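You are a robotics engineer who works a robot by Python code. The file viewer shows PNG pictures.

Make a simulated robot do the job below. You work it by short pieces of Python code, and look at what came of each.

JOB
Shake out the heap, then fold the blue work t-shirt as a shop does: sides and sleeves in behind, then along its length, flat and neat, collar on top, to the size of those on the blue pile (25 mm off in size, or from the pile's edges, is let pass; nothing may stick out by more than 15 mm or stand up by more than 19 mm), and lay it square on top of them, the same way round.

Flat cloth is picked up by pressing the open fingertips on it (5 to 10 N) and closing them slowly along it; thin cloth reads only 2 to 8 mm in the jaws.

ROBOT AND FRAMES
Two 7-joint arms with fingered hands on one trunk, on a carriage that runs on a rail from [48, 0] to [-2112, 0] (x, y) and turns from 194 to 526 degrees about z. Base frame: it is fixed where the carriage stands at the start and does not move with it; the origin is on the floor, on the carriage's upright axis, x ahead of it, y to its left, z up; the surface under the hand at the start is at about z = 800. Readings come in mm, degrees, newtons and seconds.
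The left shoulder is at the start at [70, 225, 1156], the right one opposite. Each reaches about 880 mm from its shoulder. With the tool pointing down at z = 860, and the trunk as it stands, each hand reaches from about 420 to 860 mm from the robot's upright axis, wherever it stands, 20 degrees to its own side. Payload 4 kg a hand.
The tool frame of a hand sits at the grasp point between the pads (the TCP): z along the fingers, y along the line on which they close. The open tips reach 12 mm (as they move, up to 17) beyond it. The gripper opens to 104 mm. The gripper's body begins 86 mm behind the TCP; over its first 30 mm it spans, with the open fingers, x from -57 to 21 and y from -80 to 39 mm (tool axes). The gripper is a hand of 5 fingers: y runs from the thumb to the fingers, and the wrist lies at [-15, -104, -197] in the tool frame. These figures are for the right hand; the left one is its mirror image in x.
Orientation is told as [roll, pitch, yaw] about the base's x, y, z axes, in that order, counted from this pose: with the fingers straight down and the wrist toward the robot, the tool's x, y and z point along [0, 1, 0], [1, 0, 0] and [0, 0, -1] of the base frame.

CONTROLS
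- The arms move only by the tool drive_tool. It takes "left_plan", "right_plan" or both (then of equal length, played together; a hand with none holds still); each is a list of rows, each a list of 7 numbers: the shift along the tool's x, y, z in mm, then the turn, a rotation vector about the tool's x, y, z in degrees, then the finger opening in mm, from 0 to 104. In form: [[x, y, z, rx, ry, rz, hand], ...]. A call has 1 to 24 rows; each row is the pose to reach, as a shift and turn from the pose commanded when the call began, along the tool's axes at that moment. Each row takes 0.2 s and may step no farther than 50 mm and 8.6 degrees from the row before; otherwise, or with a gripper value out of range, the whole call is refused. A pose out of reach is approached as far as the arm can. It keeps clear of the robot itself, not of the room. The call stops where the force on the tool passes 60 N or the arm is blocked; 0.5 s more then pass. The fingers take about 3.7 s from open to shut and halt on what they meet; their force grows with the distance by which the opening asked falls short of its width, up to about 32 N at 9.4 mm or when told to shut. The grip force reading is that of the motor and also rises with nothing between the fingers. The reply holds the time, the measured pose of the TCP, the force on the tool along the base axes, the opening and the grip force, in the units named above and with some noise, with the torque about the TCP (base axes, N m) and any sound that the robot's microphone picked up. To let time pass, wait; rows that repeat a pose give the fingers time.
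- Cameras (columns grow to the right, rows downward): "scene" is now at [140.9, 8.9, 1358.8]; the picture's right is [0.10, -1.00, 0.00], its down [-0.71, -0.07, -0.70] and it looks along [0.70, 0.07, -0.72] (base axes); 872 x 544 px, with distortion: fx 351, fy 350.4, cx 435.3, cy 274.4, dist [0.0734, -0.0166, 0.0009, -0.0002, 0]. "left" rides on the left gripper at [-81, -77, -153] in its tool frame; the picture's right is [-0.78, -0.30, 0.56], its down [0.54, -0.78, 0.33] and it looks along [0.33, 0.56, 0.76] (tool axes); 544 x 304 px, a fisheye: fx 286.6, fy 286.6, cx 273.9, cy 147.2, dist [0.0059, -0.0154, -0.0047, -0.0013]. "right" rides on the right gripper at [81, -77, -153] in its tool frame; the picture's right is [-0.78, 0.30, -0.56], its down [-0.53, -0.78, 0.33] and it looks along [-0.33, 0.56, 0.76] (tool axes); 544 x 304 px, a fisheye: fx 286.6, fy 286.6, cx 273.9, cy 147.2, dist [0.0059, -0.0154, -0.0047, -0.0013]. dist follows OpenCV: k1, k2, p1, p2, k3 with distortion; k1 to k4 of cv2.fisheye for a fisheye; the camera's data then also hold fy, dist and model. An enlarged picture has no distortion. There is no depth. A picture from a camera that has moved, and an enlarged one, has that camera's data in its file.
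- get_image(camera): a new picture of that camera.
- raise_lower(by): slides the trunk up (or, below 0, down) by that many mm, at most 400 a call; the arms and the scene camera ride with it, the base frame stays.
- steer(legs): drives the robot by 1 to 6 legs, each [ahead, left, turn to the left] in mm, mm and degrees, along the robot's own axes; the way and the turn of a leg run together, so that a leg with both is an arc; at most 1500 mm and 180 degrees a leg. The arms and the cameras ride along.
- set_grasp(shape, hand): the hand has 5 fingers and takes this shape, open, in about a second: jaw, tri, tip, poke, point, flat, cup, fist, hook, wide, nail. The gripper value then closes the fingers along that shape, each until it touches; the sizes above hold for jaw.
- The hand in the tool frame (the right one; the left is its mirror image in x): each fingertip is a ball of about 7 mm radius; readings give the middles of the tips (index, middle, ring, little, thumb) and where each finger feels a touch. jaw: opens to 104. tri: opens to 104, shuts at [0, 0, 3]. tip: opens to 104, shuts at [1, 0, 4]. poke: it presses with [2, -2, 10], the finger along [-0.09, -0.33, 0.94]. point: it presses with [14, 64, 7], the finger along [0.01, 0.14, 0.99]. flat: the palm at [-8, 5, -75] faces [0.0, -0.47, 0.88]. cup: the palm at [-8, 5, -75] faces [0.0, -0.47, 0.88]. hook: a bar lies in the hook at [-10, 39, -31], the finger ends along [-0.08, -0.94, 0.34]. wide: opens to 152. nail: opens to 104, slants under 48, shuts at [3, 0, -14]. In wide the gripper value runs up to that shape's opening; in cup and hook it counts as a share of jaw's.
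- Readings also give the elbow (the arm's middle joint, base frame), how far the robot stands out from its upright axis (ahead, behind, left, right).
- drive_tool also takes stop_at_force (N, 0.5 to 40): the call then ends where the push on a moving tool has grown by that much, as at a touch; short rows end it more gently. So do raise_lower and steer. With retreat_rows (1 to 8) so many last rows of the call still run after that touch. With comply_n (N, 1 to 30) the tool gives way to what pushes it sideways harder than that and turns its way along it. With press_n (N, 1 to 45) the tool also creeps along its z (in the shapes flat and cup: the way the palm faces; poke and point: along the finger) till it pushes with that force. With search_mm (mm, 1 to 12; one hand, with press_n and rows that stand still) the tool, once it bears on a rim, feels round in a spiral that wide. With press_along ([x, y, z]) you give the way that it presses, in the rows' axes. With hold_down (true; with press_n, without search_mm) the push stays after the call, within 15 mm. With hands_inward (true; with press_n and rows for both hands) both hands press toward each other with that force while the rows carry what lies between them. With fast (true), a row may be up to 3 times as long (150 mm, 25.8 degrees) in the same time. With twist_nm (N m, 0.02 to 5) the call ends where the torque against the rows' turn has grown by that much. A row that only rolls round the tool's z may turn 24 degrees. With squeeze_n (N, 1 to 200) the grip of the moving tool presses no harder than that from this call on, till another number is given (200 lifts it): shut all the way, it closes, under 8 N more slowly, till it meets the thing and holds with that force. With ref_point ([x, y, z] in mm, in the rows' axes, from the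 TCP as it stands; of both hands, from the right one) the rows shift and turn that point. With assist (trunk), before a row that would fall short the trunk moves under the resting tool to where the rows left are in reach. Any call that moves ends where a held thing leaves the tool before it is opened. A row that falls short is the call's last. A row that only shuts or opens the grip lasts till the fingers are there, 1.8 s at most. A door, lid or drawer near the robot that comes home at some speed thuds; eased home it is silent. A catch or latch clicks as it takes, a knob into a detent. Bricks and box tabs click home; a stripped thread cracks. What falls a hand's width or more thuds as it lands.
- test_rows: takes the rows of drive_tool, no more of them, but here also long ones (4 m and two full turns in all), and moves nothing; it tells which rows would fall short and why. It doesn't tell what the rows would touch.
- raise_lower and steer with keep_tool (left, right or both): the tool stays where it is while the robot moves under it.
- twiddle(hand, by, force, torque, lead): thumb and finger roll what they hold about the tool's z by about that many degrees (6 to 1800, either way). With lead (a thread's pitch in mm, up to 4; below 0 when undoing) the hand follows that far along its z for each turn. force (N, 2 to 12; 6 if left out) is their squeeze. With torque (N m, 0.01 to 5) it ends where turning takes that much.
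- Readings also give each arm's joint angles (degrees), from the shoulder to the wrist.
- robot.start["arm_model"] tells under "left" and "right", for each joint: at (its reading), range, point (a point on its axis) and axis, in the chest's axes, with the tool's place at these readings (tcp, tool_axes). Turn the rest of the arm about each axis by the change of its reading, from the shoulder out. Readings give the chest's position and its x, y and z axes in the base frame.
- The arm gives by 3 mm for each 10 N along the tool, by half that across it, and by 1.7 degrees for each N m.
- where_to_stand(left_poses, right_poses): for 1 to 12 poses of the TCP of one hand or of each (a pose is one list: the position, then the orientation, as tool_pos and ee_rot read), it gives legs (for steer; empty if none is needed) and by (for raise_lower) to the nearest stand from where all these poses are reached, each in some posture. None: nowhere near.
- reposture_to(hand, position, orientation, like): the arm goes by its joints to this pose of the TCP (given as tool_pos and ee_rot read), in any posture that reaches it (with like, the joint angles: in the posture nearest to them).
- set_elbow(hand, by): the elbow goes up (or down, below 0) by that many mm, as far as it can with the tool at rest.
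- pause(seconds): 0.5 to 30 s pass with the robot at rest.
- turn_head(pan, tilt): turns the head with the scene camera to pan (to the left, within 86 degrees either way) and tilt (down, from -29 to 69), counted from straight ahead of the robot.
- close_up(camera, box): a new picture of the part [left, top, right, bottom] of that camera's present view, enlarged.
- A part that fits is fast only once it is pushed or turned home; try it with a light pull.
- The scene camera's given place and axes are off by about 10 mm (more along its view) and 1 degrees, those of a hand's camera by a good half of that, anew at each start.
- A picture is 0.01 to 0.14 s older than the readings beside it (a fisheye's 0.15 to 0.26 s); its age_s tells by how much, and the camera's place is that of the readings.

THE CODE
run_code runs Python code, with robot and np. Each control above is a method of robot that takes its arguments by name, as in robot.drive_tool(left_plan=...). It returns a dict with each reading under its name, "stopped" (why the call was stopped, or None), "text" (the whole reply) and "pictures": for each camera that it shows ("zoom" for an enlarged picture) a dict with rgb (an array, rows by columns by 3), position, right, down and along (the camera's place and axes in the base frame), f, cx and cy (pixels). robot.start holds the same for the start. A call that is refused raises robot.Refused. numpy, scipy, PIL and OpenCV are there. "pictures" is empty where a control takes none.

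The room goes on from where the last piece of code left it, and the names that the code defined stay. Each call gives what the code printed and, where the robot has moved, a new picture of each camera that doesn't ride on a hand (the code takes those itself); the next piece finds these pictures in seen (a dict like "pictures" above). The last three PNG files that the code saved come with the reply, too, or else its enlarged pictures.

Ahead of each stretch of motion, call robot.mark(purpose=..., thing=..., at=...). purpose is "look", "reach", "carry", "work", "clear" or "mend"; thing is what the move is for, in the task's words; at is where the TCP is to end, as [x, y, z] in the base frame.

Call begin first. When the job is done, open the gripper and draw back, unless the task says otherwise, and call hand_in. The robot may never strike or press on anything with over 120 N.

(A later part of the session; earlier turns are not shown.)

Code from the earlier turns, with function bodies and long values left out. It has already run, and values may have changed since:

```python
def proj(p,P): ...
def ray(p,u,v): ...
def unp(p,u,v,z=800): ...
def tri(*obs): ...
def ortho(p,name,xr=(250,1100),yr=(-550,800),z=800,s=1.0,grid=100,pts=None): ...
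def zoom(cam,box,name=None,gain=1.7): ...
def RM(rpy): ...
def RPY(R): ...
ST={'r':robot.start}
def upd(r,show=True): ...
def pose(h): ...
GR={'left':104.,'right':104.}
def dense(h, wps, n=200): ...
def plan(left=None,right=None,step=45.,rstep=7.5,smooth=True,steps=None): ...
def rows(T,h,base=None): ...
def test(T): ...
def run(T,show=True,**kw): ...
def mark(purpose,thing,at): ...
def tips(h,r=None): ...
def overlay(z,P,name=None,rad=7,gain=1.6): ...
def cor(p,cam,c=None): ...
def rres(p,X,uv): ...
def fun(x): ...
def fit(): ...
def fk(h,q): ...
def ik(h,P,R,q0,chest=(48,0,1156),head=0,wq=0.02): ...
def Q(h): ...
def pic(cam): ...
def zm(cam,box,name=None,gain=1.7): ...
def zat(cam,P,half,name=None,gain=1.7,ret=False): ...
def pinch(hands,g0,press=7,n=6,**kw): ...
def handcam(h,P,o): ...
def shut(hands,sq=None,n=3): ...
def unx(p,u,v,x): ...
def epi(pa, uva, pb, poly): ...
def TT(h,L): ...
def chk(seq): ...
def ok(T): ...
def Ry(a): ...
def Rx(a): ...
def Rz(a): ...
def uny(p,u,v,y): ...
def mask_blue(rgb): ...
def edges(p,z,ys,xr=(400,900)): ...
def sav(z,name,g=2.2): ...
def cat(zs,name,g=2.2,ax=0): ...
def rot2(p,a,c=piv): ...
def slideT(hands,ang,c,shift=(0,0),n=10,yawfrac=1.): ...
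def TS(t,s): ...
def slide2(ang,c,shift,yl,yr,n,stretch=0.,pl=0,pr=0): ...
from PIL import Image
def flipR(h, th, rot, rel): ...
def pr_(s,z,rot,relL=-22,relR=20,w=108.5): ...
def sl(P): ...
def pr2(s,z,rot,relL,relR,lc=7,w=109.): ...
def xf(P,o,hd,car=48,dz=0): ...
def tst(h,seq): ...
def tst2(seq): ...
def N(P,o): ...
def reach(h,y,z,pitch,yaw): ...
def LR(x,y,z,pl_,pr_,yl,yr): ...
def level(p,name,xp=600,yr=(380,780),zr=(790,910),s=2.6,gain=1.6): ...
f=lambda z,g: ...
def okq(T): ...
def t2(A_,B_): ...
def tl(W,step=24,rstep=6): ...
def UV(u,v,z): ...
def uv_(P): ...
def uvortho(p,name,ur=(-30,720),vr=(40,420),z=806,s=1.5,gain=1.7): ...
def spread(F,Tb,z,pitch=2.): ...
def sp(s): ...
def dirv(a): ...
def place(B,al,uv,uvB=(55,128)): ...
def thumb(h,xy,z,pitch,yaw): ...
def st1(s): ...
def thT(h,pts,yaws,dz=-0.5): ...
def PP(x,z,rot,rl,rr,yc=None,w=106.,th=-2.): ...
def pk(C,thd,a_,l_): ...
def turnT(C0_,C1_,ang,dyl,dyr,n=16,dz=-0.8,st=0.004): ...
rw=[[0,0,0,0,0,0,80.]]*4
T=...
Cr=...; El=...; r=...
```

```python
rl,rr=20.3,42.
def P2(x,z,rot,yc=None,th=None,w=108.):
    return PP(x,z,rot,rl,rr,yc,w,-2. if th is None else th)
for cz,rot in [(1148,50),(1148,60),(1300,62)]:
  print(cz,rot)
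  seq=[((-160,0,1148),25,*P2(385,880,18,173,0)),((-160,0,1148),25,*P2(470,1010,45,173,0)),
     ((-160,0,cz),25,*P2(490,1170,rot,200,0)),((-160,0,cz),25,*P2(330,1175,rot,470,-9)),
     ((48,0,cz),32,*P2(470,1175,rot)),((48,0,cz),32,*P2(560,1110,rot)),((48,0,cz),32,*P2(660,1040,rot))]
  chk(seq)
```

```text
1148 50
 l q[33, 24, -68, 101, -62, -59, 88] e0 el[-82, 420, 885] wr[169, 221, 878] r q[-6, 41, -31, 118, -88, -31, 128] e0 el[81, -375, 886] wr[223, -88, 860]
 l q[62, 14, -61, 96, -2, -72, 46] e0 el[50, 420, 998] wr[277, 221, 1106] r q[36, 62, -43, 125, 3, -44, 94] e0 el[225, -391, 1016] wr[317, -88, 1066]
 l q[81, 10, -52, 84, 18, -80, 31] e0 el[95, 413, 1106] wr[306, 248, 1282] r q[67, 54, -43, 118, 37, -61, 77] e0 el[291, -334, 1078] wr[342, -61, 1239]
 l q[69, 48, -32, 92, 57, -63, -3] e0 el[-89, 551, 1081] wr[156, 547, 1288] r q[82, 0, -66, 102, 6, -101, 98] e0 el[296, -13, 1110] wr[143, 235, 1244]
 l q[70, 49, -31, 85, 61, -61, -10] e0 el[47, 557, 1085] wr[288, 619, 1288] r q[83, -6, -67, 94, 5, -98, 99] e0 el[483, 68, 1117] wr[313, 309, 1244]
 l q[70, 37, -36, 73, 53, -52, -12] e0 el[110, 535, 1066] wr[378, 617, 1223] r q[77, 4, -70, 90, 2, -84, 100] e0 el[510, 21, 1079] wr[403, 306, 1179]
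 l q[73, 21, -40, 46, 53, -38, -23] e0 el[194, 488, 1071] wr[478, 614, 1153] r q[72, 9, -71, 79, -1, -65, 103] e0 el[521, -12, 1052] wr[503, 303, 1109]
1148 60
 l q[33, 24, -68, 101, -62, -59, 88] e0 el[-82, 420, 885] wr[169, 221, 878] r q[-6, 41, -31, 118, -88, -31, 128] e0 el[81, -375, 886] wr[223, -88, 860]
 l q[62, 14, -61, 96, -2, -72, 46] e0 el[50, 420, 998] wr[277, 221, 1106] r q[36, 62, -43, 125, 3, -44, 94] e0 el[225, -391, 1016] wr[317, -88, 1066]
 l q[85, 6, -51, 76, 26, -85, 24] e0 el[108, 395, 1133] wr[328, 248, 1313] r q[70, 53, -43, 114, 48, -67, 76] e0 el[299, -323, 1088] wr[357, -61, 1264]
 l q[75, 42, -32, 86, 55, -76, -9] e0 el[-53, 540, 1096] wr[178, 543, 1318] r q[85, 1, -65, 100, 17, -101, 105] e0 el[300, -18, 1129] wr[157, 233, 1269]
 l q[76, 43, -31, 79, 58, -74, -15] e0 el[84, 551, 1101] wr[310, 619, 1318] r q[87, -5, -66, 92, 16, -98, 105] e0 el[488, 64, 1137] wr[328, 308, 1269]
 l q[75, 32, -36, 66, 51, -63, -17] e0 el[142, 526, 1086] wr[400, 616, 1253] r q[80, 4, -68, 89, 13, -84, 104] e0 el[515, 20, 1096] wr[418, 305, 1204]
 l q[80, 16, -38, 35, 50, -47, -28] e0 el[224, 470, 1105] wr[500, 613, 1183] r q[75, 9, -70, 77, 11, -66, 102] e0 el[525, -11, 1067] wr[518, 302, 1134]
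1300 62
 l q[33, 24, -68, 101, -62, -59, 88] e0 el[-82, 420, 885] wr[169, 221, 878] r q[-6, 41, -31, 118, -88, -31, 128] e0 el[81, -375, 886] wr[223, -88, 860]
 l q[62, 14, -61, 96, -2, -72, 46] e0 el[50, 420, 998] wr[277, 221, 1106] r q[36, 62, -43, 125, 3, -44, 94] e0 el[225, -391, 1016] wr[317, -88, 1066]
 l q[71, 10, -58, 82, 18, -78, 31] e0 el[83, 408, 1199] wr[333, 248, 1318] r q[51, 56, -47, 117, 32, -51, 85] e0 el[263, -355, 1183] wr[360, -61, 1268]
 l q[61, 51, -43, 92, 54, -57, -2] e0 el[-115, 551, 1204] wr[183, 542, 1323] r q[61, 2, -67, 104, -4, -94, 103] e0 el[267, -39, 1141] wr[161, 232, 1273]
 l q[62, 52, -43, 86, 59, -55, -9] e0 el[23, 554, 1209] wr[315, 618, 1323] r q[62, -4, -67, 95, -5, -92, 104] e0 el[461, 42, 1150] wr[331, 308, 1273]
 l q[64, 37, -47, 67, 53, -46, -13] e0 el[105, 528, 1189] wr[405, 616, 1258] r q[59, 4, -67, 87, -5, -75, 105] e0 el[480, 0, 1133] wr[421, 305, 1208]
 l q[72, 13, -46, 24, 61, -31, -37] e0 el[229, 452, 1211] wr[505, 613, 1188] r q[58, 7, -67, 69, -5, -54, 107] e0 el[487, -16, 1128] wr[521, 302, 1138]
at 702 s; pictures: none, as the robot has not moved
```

```python
cx,cy,ch_=ST['r']['robot x, y, heading']; Cn=np.array([cx,0,0.])
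def X2(pp,hd,dz=0): return xf(pp[0][0],pp[0][1],hd,48,dz),xf(pp[1][0],pp[1][1],hd,48,dz)
pre=[P2(385,880,18,173,0),P2(430,950,32,173,0),P2(470,1010,45,173,0),P2(490,1170,58,200,0)]
for hd in (19,22,26,30):
    S=pre+[X2(p,hd) for p in [P2(600,1175,58,330),P2(520,1175,58,470),P2(462,1175,58),P2(500,1120,58),P2(590,1090,58),P2(670,1020,58),P2(715,945,58),P2(730,880,58)]]
    print(hd,tst2(S)[:420].replace('\n',' | '))
```

```text
19 left hand would fall short: row 12 (row 12: the arm is stretched; short by 8.0 mm and 0.0 degrees; the last pose is in reach with the trunk moved by -50.0 mm; with assist the robot looks for a place from which the rows are in reach) | right hand would fall short: row 12 (row 12: the arm would meet the robot's body; short by 10.0 mm and 0.0 degrees; the last pose is in reach with the trunk moved by -50.0 mm; with assist
22 left hand would fall short: row 12 (row 12: the arm is stretched; short by 39.0 mm and 0.0 degrees; the last pose is in reach with the trunk moved by -100.0 mm; with assist the robot looks for a place from which the rows are in reach) | left 
26 left hand would fall short: row 11, 12 (row 11: the arm is stretched; short by 11.0 mm and 0.0 degrees; no clear posture reaches the last pose from here; with assist the robot looks for a place from which the rows are in reach) | left 
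30 left hand would fall short: row 11, 12 (row 11: the arm is stretched; short by 43.0 mm and 0.0 degrees; no clear posture reaches the last pose from here; with assist the robot looks for a place from which the rows are in reach) | left
at 702 s; pictures: scene
```

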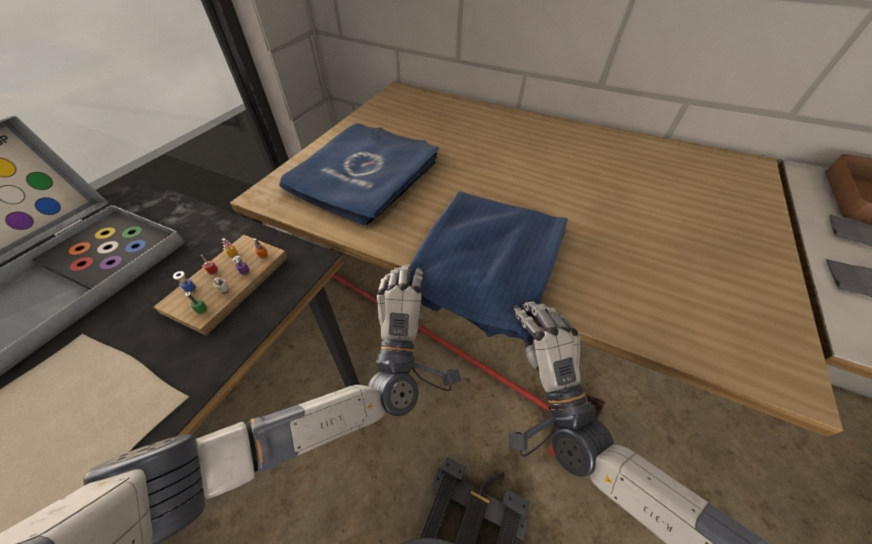

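```python
def PT(W,g=0,**kw): return plan(left=[(w[0][0],w[0][1],g) for w in W],right=[(w[1][0],w[1][1],g) for w in W],**kw)
mark('carry','blue work t-shirt (folded, to the blue pile)',P2(730,880,58)[1][0])
W=[P2(372,835,4,173,0),P2(392,890,18,173,0),P2(440,970,36,173,0),P2(490,1070,52,173,0),P2(505,1150,58,180,0),P2(480,1172,58,260,2)]
T=PT(W,steps=[16,26,32,32,28,26],rstep=6.5)
if ok(T):
    r=run(T,False)
    if not r['stopped']:
        Zh=zat('scene',(480,260,1030),200,'a.png',2.0)
        r=upd(robot.steer(legs=[[193,-78,-6.2]]),False); print(r['robot x, y, heading'],r['stopped'],pose('left')[0],pose('right')[0])
        T=PT([P2(610,1175,58,330,-3),P2(520,1175,58,480),P2(466,1172,58,558),P2(460,1168,58)],steps=[32,34,26,8])
        if not r['stopped'] and ok(T): r=run(T)
        upd(robot.turn_head(pan=36,tilt=40),False)
        ps=pic('scene'); Image.fromarray(np.clip(ps['rgb']*1.6,0,255).astype(np.uint8)).resize((1308,816)).save('s.png')
        pl=pic('left'); prr=pic('right'); cat([pl,prr],'h.png',1.8,1)
```

```text
[46.6, -0.3, 19.3] None [ 721.8  302.6 1165.9] [ 704.9   87.4 1169.3]
t 712.7 stopped: None
  left [463.1, 673.1, 1168.3] [18.6, -22.7, 1.8] F [0.3, -0.4, -1.1] w 0.0 g 21.7 q [58.4, 64.2, -15.2, 91.8, 63.2, -73.3, -11.5] el [68.0, 569.0, 1083.0]
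  right [455.2, 457.5, 1168.8] [38.6, -24.5, 5.3] F [0.4, 0.5, -1.2] w 0.0 g 22.6 q [101.7, -15.7, -81.3, 81.7, 30.0, -84.1, 117.3] el [446.0, 20.0, 1215.0]
at 714 s; pictures: scene, a.png, s.png, h.png
```

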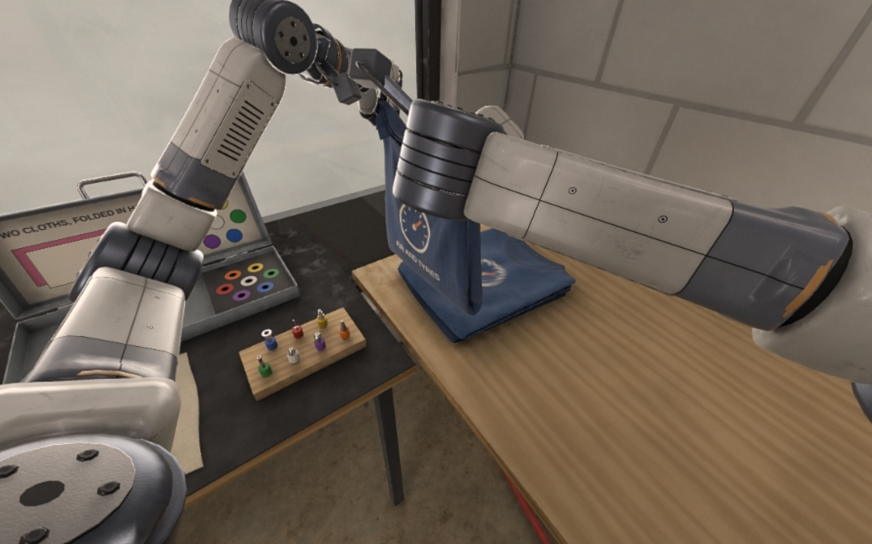

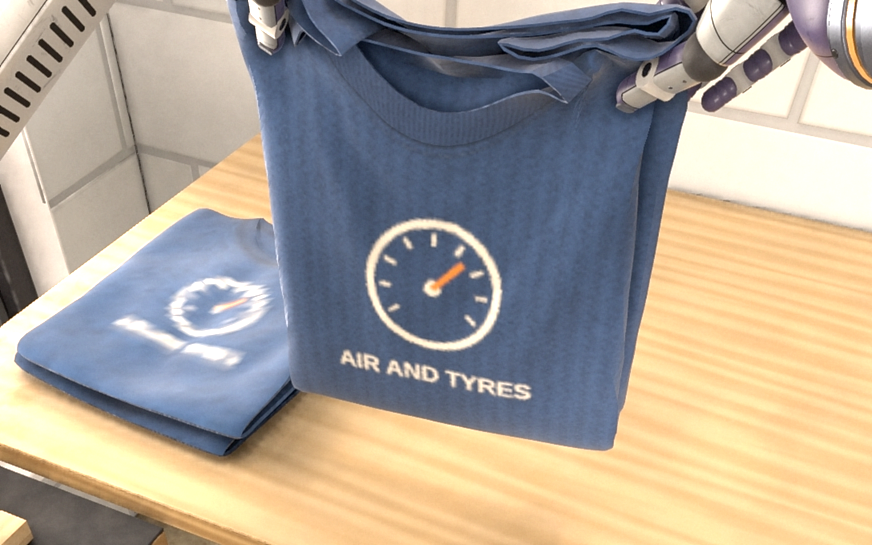

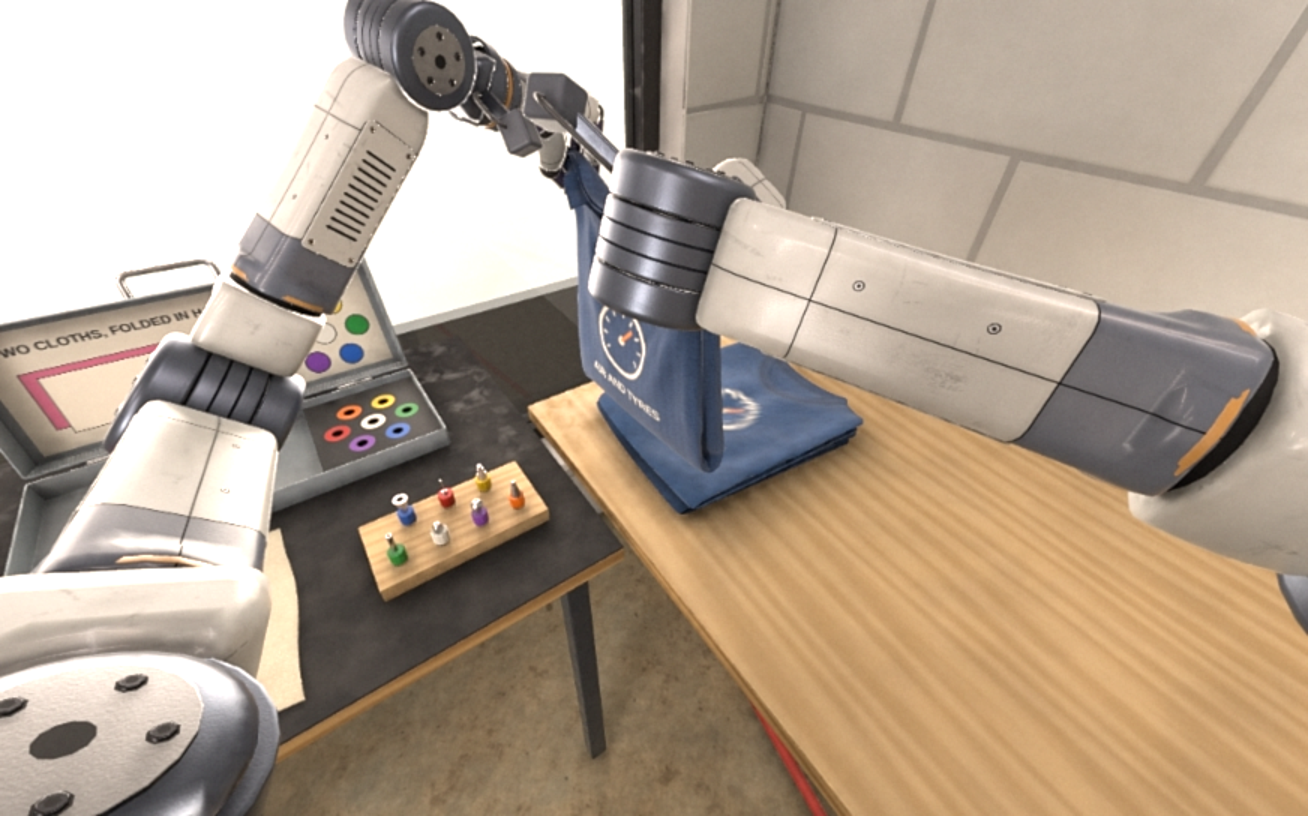

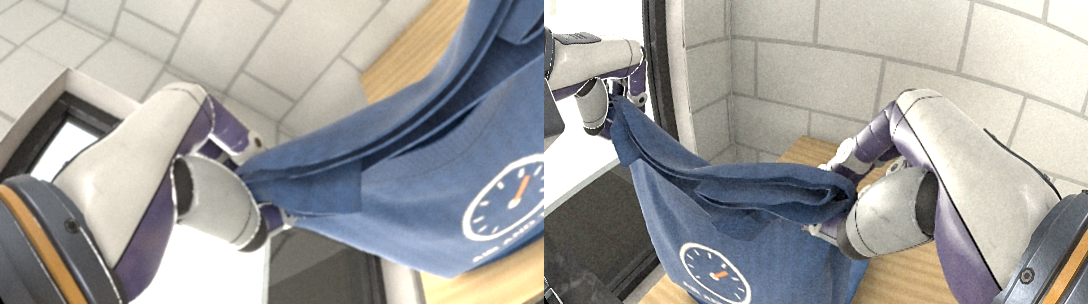

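```python
Zs=zm('scene',[360,215,590,359],'a.png',2.0)
El=zat('left',(465,620,870),130); Cr=zat('right',(465,560,870),170); cat([El,Cr],'c.png',1.6,1)
```

```text
at 714 s; pictures: a.png, c.png
```

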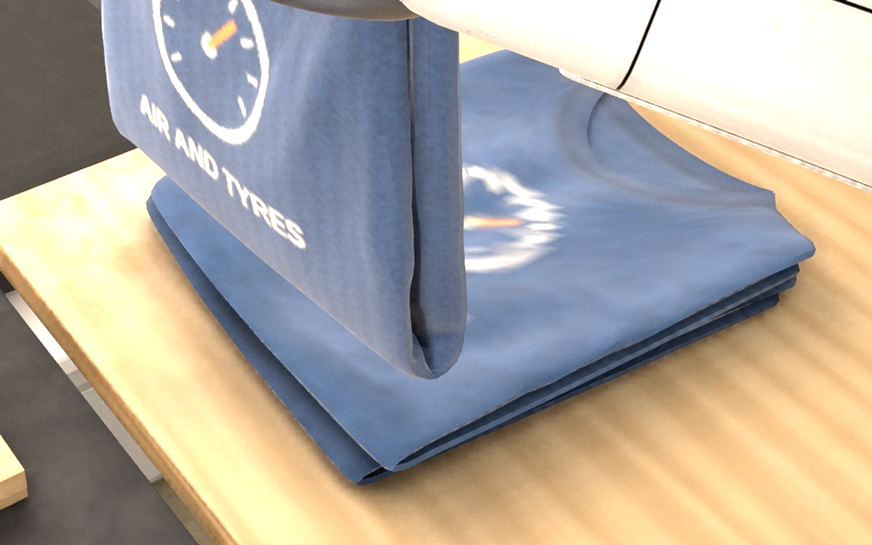

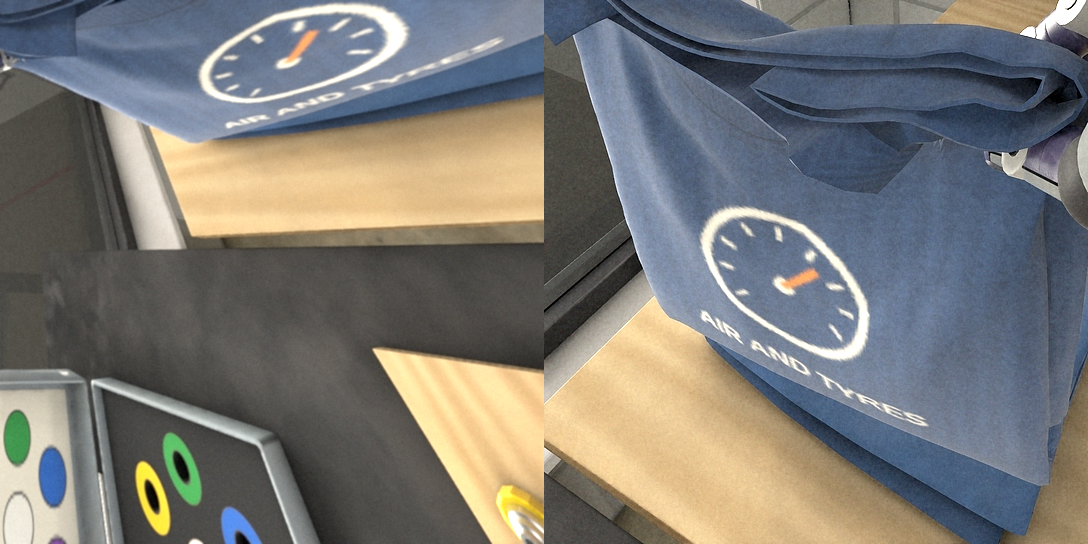

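```python
print('BL',tri((Zs,118,131),(Cr,661-544,308),(El,195,142)))
print('BR',tri((Zs,418,375),(Cr,1047-544,486)))
print('hub',tri((Zs,209,44),(Cr,784-544,285),(El,288,64)))
print('pile near right top',tri((Zs,392,468),(Cr,1027-544,536)))
for z in (825,832,840): print(z,'NR',unp(Zs,392,468,z).round(),'NL',unp(Zs,152,192,z).round(),'FR',unp(Zs,814,250,z).round(),'tipR',unp(Zs,775,192,z).round(),'FL',unp(Zs,508,50,z).round(),'lowNR',unp(Zs,360,482,z-20).round())
Zpile=Zs
```

```text
BL (array([451.88, 693.7 , 892.17]), [2.0, 3.7, 2.4])
BR (array([462.49, 424.89, 905.69]), [0.3, 0.3])
hub (array([ 440.8 ,  566.32, 1021.49]), [1.5, 2.2, 0.8])
pile near right top (array([458.82, 430.19, 836.14]), [2.2, 2.2])
825 NR [463. 438. 825.] NL [476. 704. 825.] FR [785. 425. 825.] tipR [811. 477. 825.] FL [782. 701. 825.] lowNR [454. 452. 805.]
832 NR [459. 433. 832.] NL [472. 696. 832.] FR [777. 421. 832.] tipR [803. 472. 832.] FL [774. 694. 832.] lowNR [451. 448. 812.]
840 NR [454. 428. 840.] NL [468. 687. 840.] FR [768. 416. 840.] tipR [793. 466. 840.] FL [765. 685. 840.] lowNR [446. 443. 820.]
at 714 s; pictures: none, as the robot has not moved
```

```python
def P3(x,z,rot,dy=2.,th=-2.5,w=108.5): return PP(x,z,rot,rl,rr,565-(x-461)*0.035+dy,w,th)
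T=PT([P3(462,1130,58),P3(495,1106,58),P3(555,1066,58),P3(618,1016,58)],steps=[14,14,18,20])
if ok(T):
    r=run(T)
    Zs=zm('scene',[360,215,590,359],'a.png',2.0)
    El=zat('left',(500,640,860),130); Cr=zat('right',(490,540,860),170); cat([El,Cr],'c.png',1.6,1)
```

```text
t 718.0 stopped: None
  left [622.0, 669.1, 1015.9] [18.6, -22.6, 1.3] F [0.0, -0.3, -0.7] w 0.0 g 21.8 q [58.3, 43.0, -25.9, 69.5, 47.8, -53.7, -16.7] el [175.0, 523.0, 1025.0]
  right [612.5, 452.7, 1016.2] [38.8, -24.2, 4.7] F [0.5, 1.1, -1.0] w 0.0 g 22.0 q [87.4, -8.0, -93.5, 67.4, 18.4, -58.8, 120.2] el [478.0, -15.0, 1127.0]
at 719 s; pictures: scene, a.png, c.png
```

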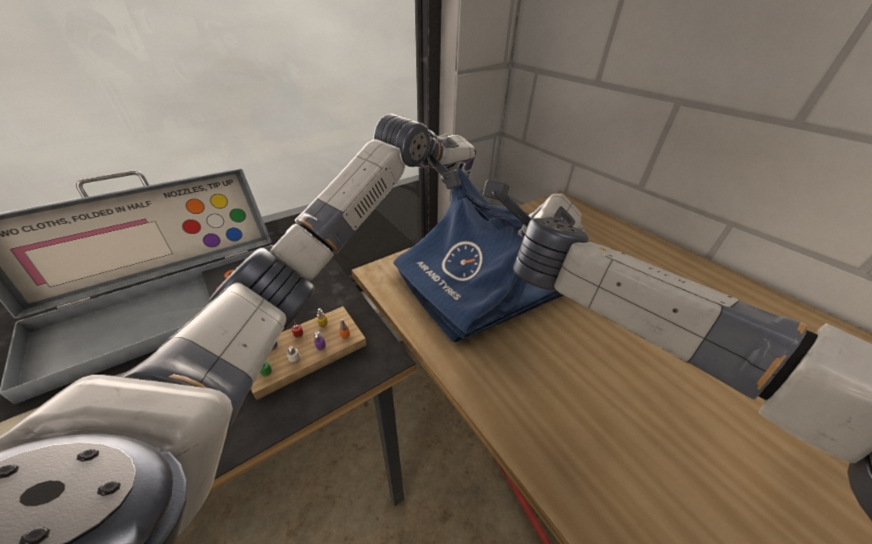

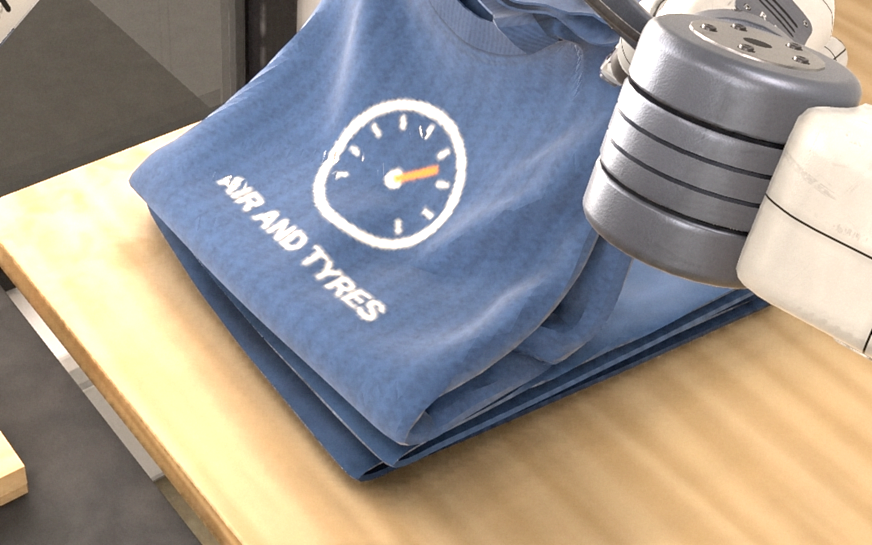

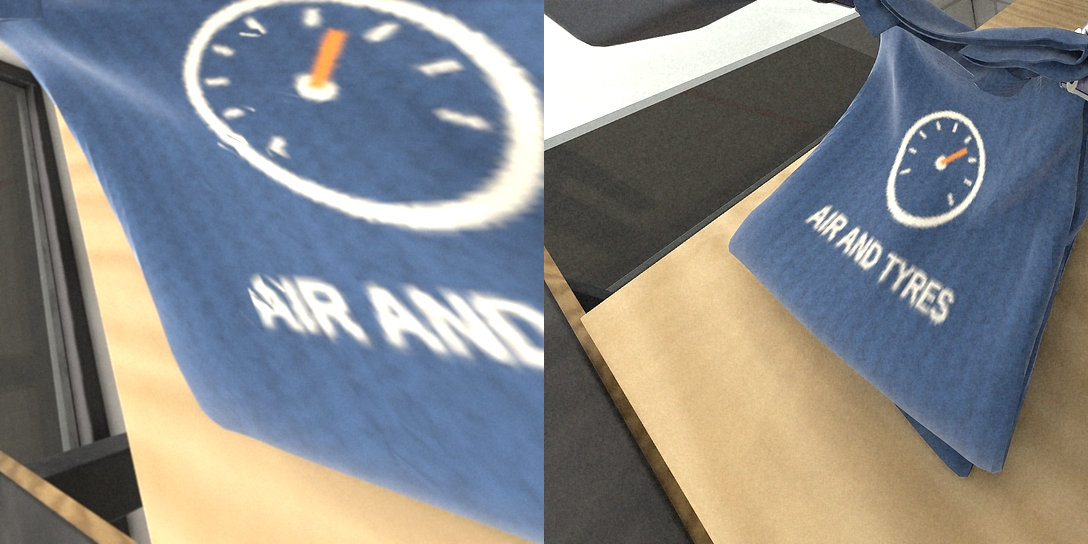

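```python
print('BL',tri((Zs,131,183),(Cr,729-544,248),(El,212,420)))
print('BR',tri((Zs,408,445),(Cr,1001-544,470)))
Zk=zm('scene',[455,270,555,332],'a.png',2.2)
```

```text
BL (array([454.56, 691.11, 846.4 ]), [0.9, 2.1, 1.5])
BR (array([462.83, 426.95, 849.88]), [0.7, 0.7])
at 719 s; pictures: a.png
```

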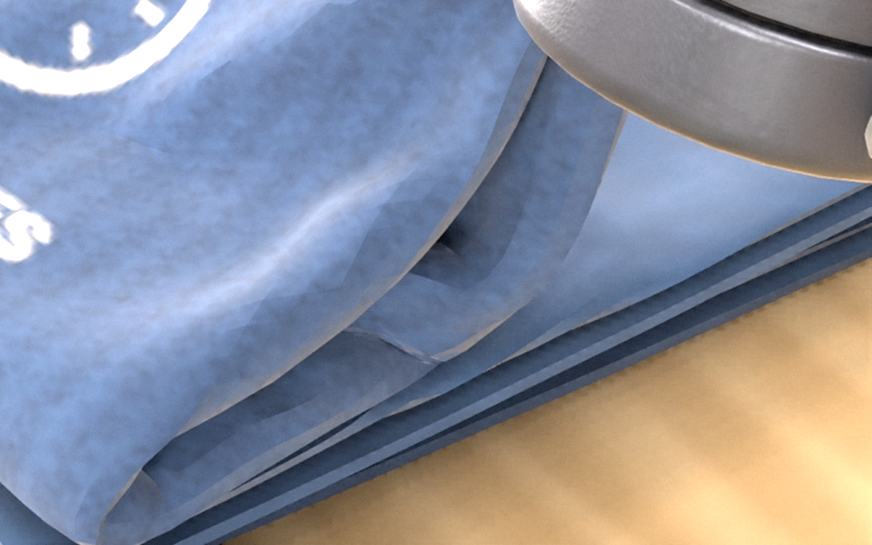

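```python
r=upd(robot.raise_lower(by=-130,keep_tool='both'),False); print(r['stopped'],r['chest position'],pose('left')[0],pose('right')[0])
T=PT([P3(668,966,58,4,-3),P3(706,916,58,5,-3.5),P3(722,886,58,5,-3.5)],steps=[20,16,10])
if not r['stopped'] and ok(T):
    r=run(T)
    ps=pic('scene'); u,v=proj(ps,(620,560,860)); Zs=zm('scene',[u-130,v-85,u+130,v+77],'a.png',2.0)
    El=zat('left',(700,620,870),130); Cr=zat('right',(690,510,870),130); cat([El,Cr],'c.png',1.6,1)
```

```text
None [45.1, 0.3, 1012.6] [ 622.9  669.6 1016.7] [ 613.5  452.9 1016.9]
t 724.1 stopped: None
  left [727.1, 668.1, 885.7] [18.5, -22.5, 0.3] F [-0.3, -0.6, -0.1] w 0.0 g 22.1 q [77.3, 24.8, -29.4, 30.6, 48.7, -43.0, -34.2] el [283.0, 464.0, 962.0]
  right [714.7, 451.7, 885.6] [38.3, -24.6, 3.9] F [0.6, 0.7, -0.6] w 0.0 g 22.4 q [85.8, -11.9, -90.2, 43.3, 22.3, -41.6, 108.5] el [465.0, 4.0, 990.0]
at 725 s; pictures: scene, a.png, c.png
```

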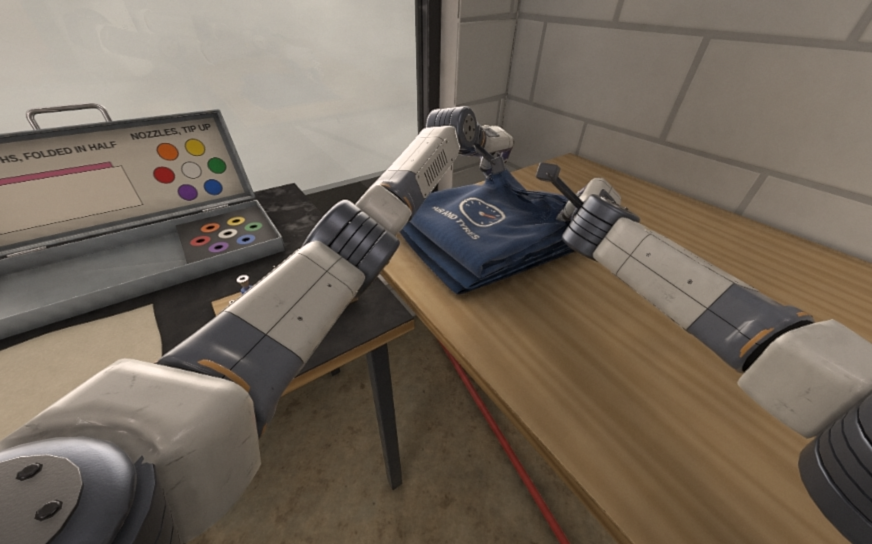

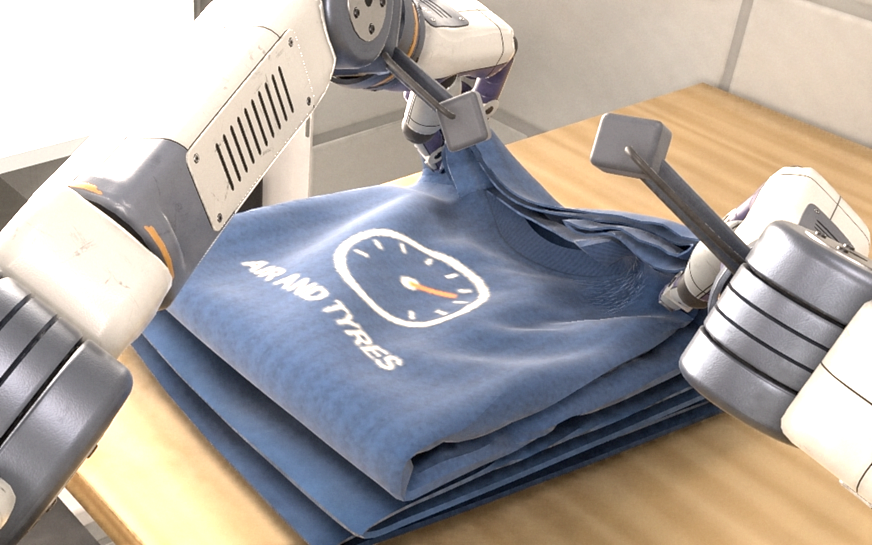

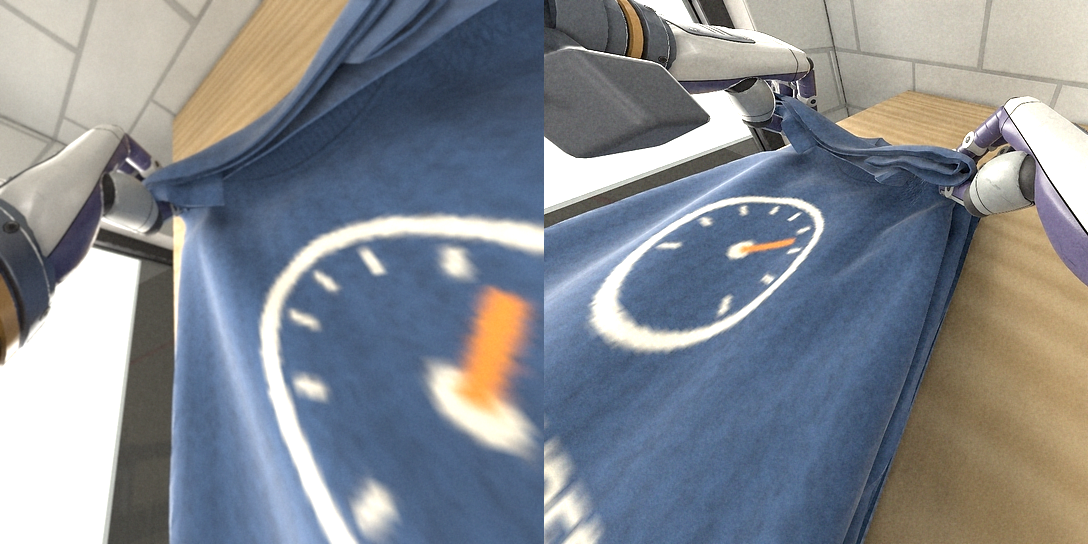

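```python
print(ST['r']['time'],pose('left')[0],pose('right')[0],ST['r']['robot x, y, heading'],ST['r']['chest position'],GR)
ps=pic('scene'); print(ps['position'])
Zn=zat('scene',(480,470,845),70,'a.png',2.2)
Zo=zat('scene',(740,560,875),85,'b.png',2.2)
for z in (843,848,853): print(z,'my NR',unp(Zs,405,498,z).round())
for z in (828,833): print(z,'pile NR',unp(Zs,362,535,z).round())
print('hub',tri((Zs,412,283),(Cr,740-544,250),(El,470,400)))
prr=pic('right'); pl=pic('left'); Image.fromarray(np.clip(np.vstack([pl['rgb'],prr['rgb']])*1.6,0,255).astype(np.uint8)).resize((979,1094),Image.LANCZOS).save('h.png')
```

```text
724.1 [727.1 668.1 885.7] [714.7 451.7 885.6] [46.9, -0.3, 19.3] [44.8, 0.1, 1013.8] {'left': 0.0, 'right': 0.0}
[ 158.44  106.35 1230.08]
843 my NR [485. 433. 843.]
848 my NR [481. 429. 848.]
853 my NR [477. 424. 853.]
828 pile NR [461. 436. 828.]
833 pile NR [457. 432. 833.]
hub (array([602.34, 565.4 , 862.79]), [1.0, 1.2, 1.2])
at 729 s; pictures: a.png, b.png, h.png
```

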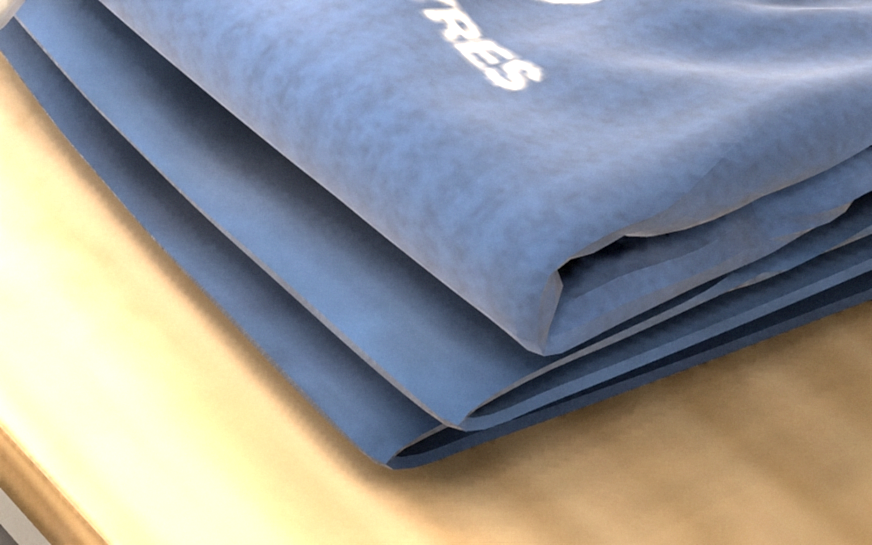

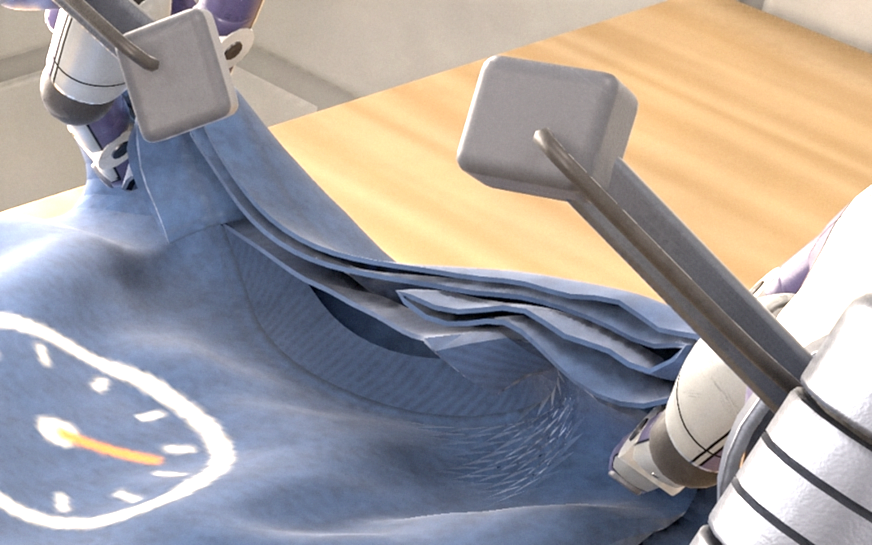

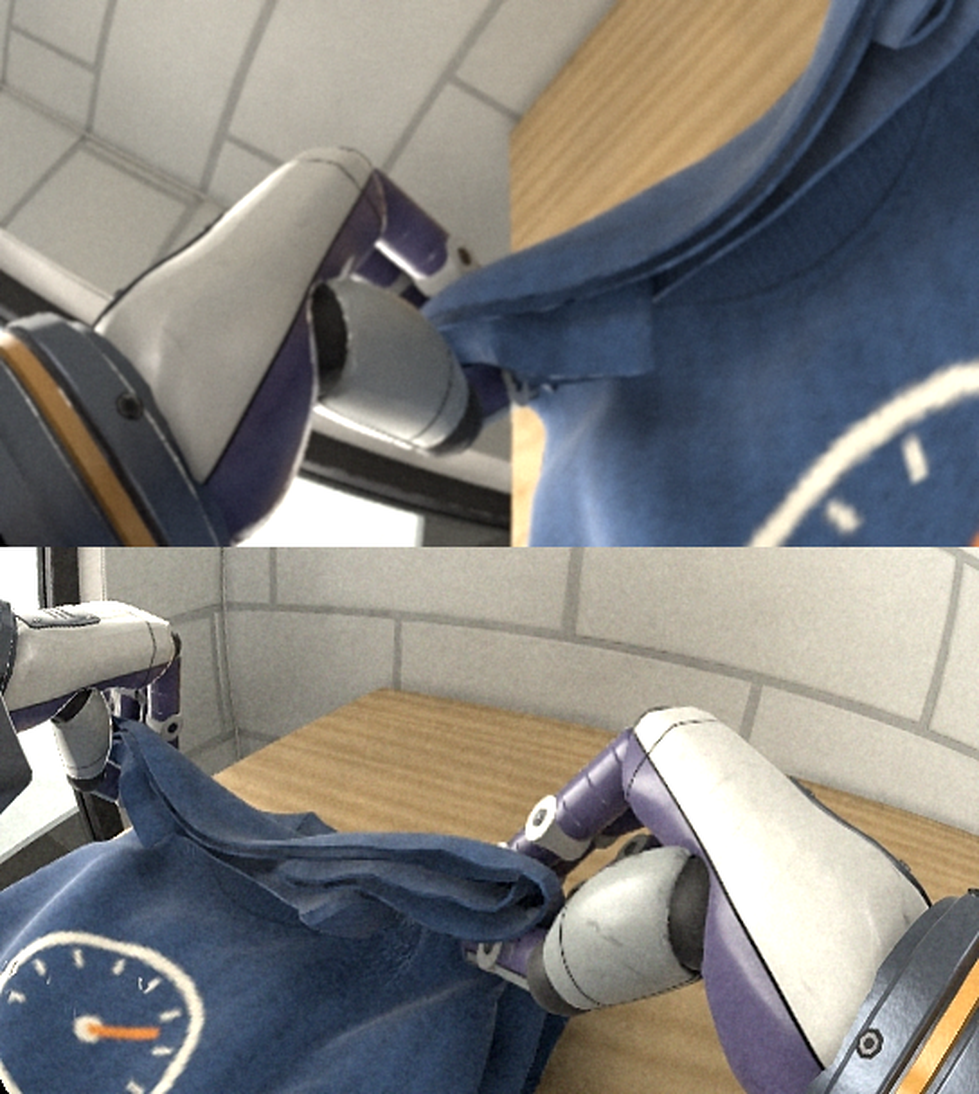

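```python
for uv in [(545,355),(400,238),(250,115),(115,2)]: print('fold',unp(Zn,*uv,845).round())
for uv in [(460,428),(300,300),(150,165),(20,15)]: print('pile',unp(Zn,*uv,829).round())
print(tips('left').round(),tips('right').round())
def TH(h,x,y,z,rot,rel,w,th=-3.):
    R=flipR(h,th,rot,rel); return (np.array([x,y,z],float)-R@np.array([0,-8.5-w/2,3.]),R,w)
def t1(h,W):
    T=plan(**{h:W},step=14,rstep=6); n=len(T[h]); idx=np.unique(np.linspace(0,n-1,min(n,24)).round().astype(int))
    return robot.test_rows(**{h+'_plan':rows([T[h][i] for i in idx],h)})['text'].split('\n')[0][:130]
for x in (760,775,790):
    for rot,rel in [(45,24),(38,26),(32,28)]:
        print('L',x,rot,rel,t1('left',[TH('left',x,655,872,rot,rel,26)]))
for x in (760,775,790):
    for rot,rel in [(48,44),(40,44)]:
        print('R',x,rot,rel,t1('right',[TH('right',x,452,872,rot,rel,26)]))
```

```text
fold [482. 430. 845.]
fold [481. 487. 845.]
fold [481. 554. 845.]
fold [481. 624. 845.]
pile [460. 434. 829.]
pile [456. 496. 829.]
pile [457. 569. 829.]
pile [467. 656. 829.]
[[731. 663. 881.]
 [729. 682. 886.]
 [724. 695. 894.]
 [719. 705. 909.]
 [714. 667. 879.]] [[718. 460. 887.]
 [723. 448. 879.]
 [726. 431. 870.]
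 [725. 413. 871.]
 [703. 452. 877.]]
L 760 45 24 every row is in reach
L 760 38 26 every row is in reach
L 760 32 28 every row is in reach
L 775 45 24 left hand would fall short: row 5 (row 5: the arm is stretched; short by 12.0 mm and 2.0 degrees; no clear posture reaches the las
L 775 38 26 every row is in reach
L 775 32 28 every row is in reach
L 790 45 24 left hand would fall short: row 4, 5, 6 (row 4: the arm is stretched; short by 13.0 mm and 2.0 degrees; no clear posture reaches t
L 790 38 26 left hand would fall short: row 6 (row 6: the arm is stretched; short by 14.0 mm and 4.0 degrees; no clear posture reaches the las
L 790 32 28 every row is in reach
R 760 48 44 every row is in reach
R 760 40 44 every row is in reach
R 775 48 44 right hand would fall short: row 5, 6 (row 5: the arm would meet the robot's body; short by 6.0 mm and 1.0 degrees; no clear postu
R 775 40 44 right hand would fall short: row 6 (row 6: the arm is stretched; short by 13.0 mm and 3.0 degrees; no clear posture reaches the la
R 790 48 44 right hand would fall short: row 5, 6, 7 (row 5: the arm would meet the robot's body; short by 9.0 mm and 1.0 degrees; no clear po
R 790 40 44 right hand would fall short: row 6, 7 (row 6: joint 2 at its end (1 is at the shoulder); short by 15.0 mm and 3.0 degrees; no clea
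at 733 s; pictures: scene
```

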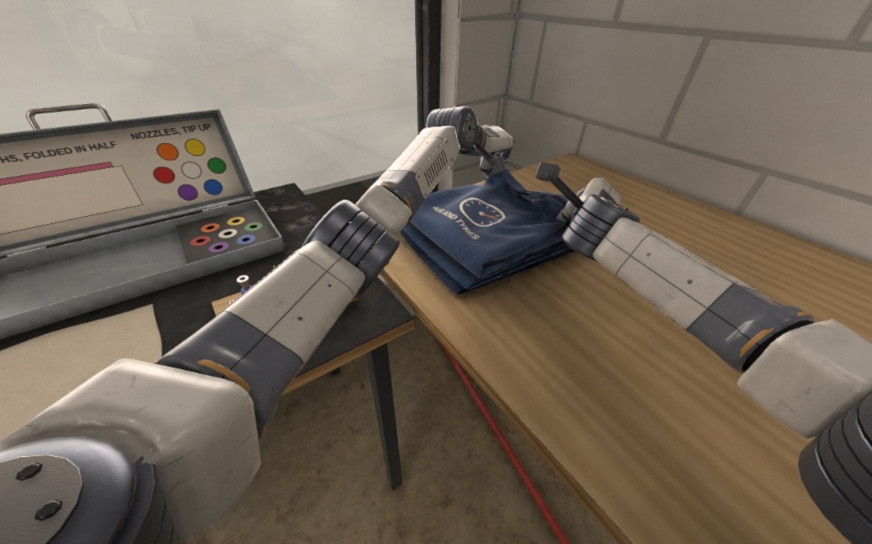

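```python
T=None
for rt in (58,52,46):
    W=[P3(708,918,58,5,-3.5),P3(668,975,58,5,-3.5),P3(612,1035,rt,4,-3.5),P3(545,1090,rt,4,-3.5),P3(484,1136,rt,4,-3.5),P3(463,1136,rt,4,-3.5),P3(463,1126,rt,4,-3.5)]
    T_=PT(W,steps=[18,24,26,26,22,8,6])
    if ok(T_): T=T_; print('rot',rt); break
if T:
    mark('mend','blue work t-shirt (set the fold back on the pile\'s edge)',W[-1][1][0])
    r=run(T,False)
    if not r['stopped']:
        T=PT([P3(494,1105,rt,4,-3.5),P3(553,1066,rt,4,-3.5),P3(612,1016,58,4,-3.5),P3(656,966,60,5,-3.5)],steps=[14,18,20,20])
        if ok(T):
            mark('carry','blue work t-shirt (lay it on the blue pile)',P3(704,886,62,5,-3.5)[1][0])
            r=run(T)
    Zn=zat('scene',(480,520,845),110,'a.png',2.2)
    Cr=zat('right',(520,540,860),170); El=zat('left',(560,640,870),130); cat([El,Cr],'c.png',1.6,1)
```

```text
rot 58
t 744.7 stopped: None
  left [662.4, 670.8, 966.6] [19.1, -20.4, -0.1] F [0.0, -0.4, -0.8] w 0.0 g 21.7 q [75.9, 35.1, -29.1, 53.0, 47.2, -60.1, -24.5] el [238.0, 505.0, 961.0]
  right [649.8, 454.7, 965.7] [38.6, -22.4, 3.9] F [0.4, 0.6, -1.2] w 0.0 g 21.5 q [96.8, -9.3, -91.9, 58.5, 33.3, -54.5, 111.4] el [472.0, -9.0, 1052.0]
at 745 s; pictures: scene, a.png, c.png
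```

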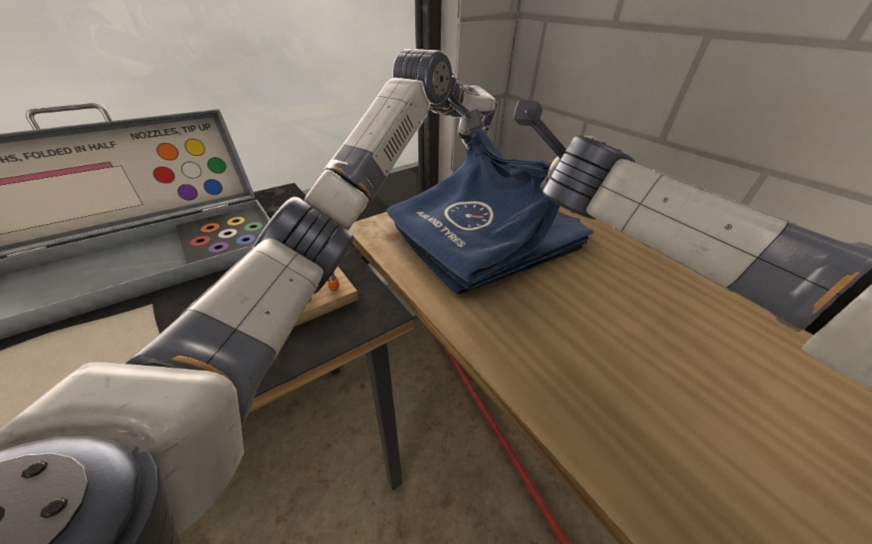

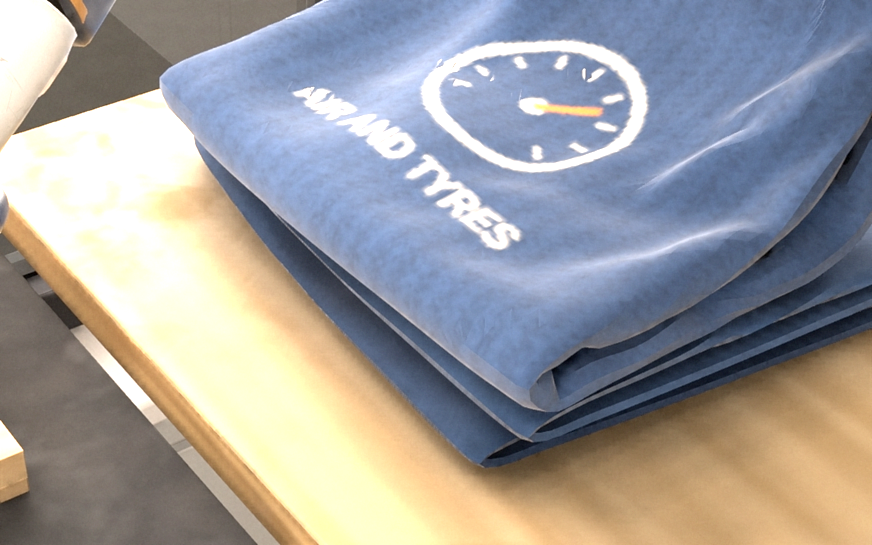

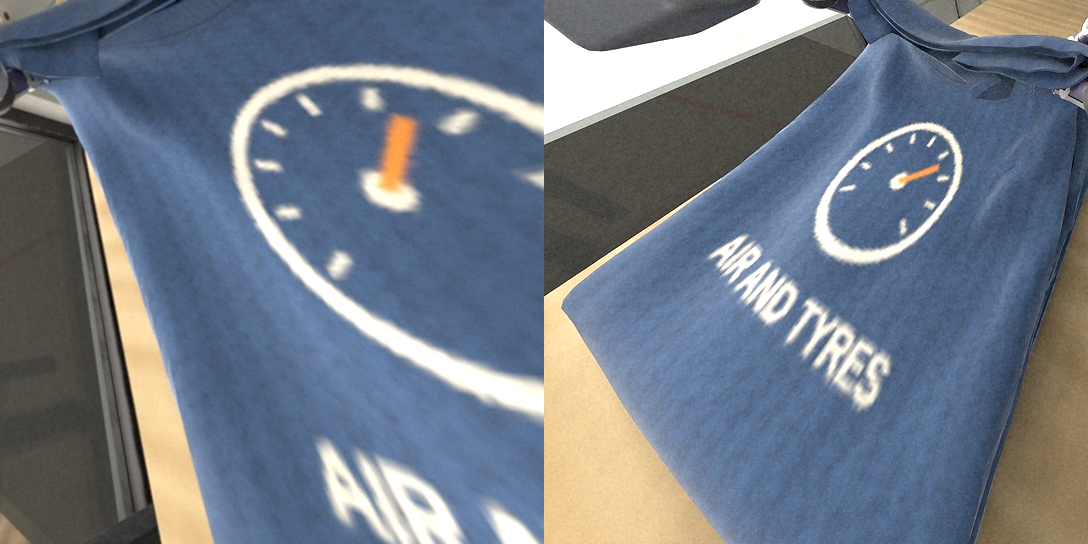

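```python
for uv in [(533,410),(400,320),(280,215),(200,142),(161,88)]: print('fold',unp(Zn,*uv,845).round())
print('pile',unp(Zn,530,440,829).round(),unp(Zn,400,345,829).round(),'low',unp(Zn,482,465,808).round(),unp(Zn,300,290,808).round())
print('BL',tri((Zn,161,84),(Cr,562-544,305)),'hub',tri((Zn,533,106),(Cr,899-544,182),(El,390,190)))
```

```text
fold [459. 433. 845.]
fold [450. 503. 845.]
fold [449. 589. 845.]
fold [450. 658. 845.]
fold [459. 710. 845.]
pile [460. 434. 829.] [452. 506. 829.] low [451. 450. 808.] [454. 582. 808.]
BL (array([449.61, 688.68, 859.01]), [1.1, 1.1]) hub (array([567.18, 565.74, 869.13]), [2.0, 1.5, 1.2])
at 745 s; pictures: none, as the robot has not moved
```

```python
T=PT([P3(690,918,62,5,-4),P3(704,886,63,5,-4)],steps=[16,10])
if ok(T):
    r=run(T)
    Zn=zat('scene',(480,520,845),110,'a.png',2.2)
    Zo=zat('scene',(700,560,875),110,'b.png',2.2)
    Cr=zat('right',(640,560,865),150); El=zat('left',(660,620,870),120); cat([El,Cr],'c.png',1.6,1)
```

```text
t 747.5 stopped: None
  left [711.1, 669.1, 886.2] [18.8, -17.7, -0.2] F [-0.2, -0.4, -0.3] w 0.0 g 21.8 q [78.2, 26.1, -31.6, 32.5, 47.7, -48.7, -32.8] el [279.0, 470.0, 967.0]
  right [695.7, 452.9, 886.2] [39.3, -19.6, 3.2] F [0.6, 0.5, -0.7] w 0.0 g 21.7 q [88.8, -11.1, -94.1, 47.0, 30.7, -44.0, 111.0] el [469.0, 0.9, 1005.0]
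at 749 s; pictures: scene, a.png, b.png, c.png
```

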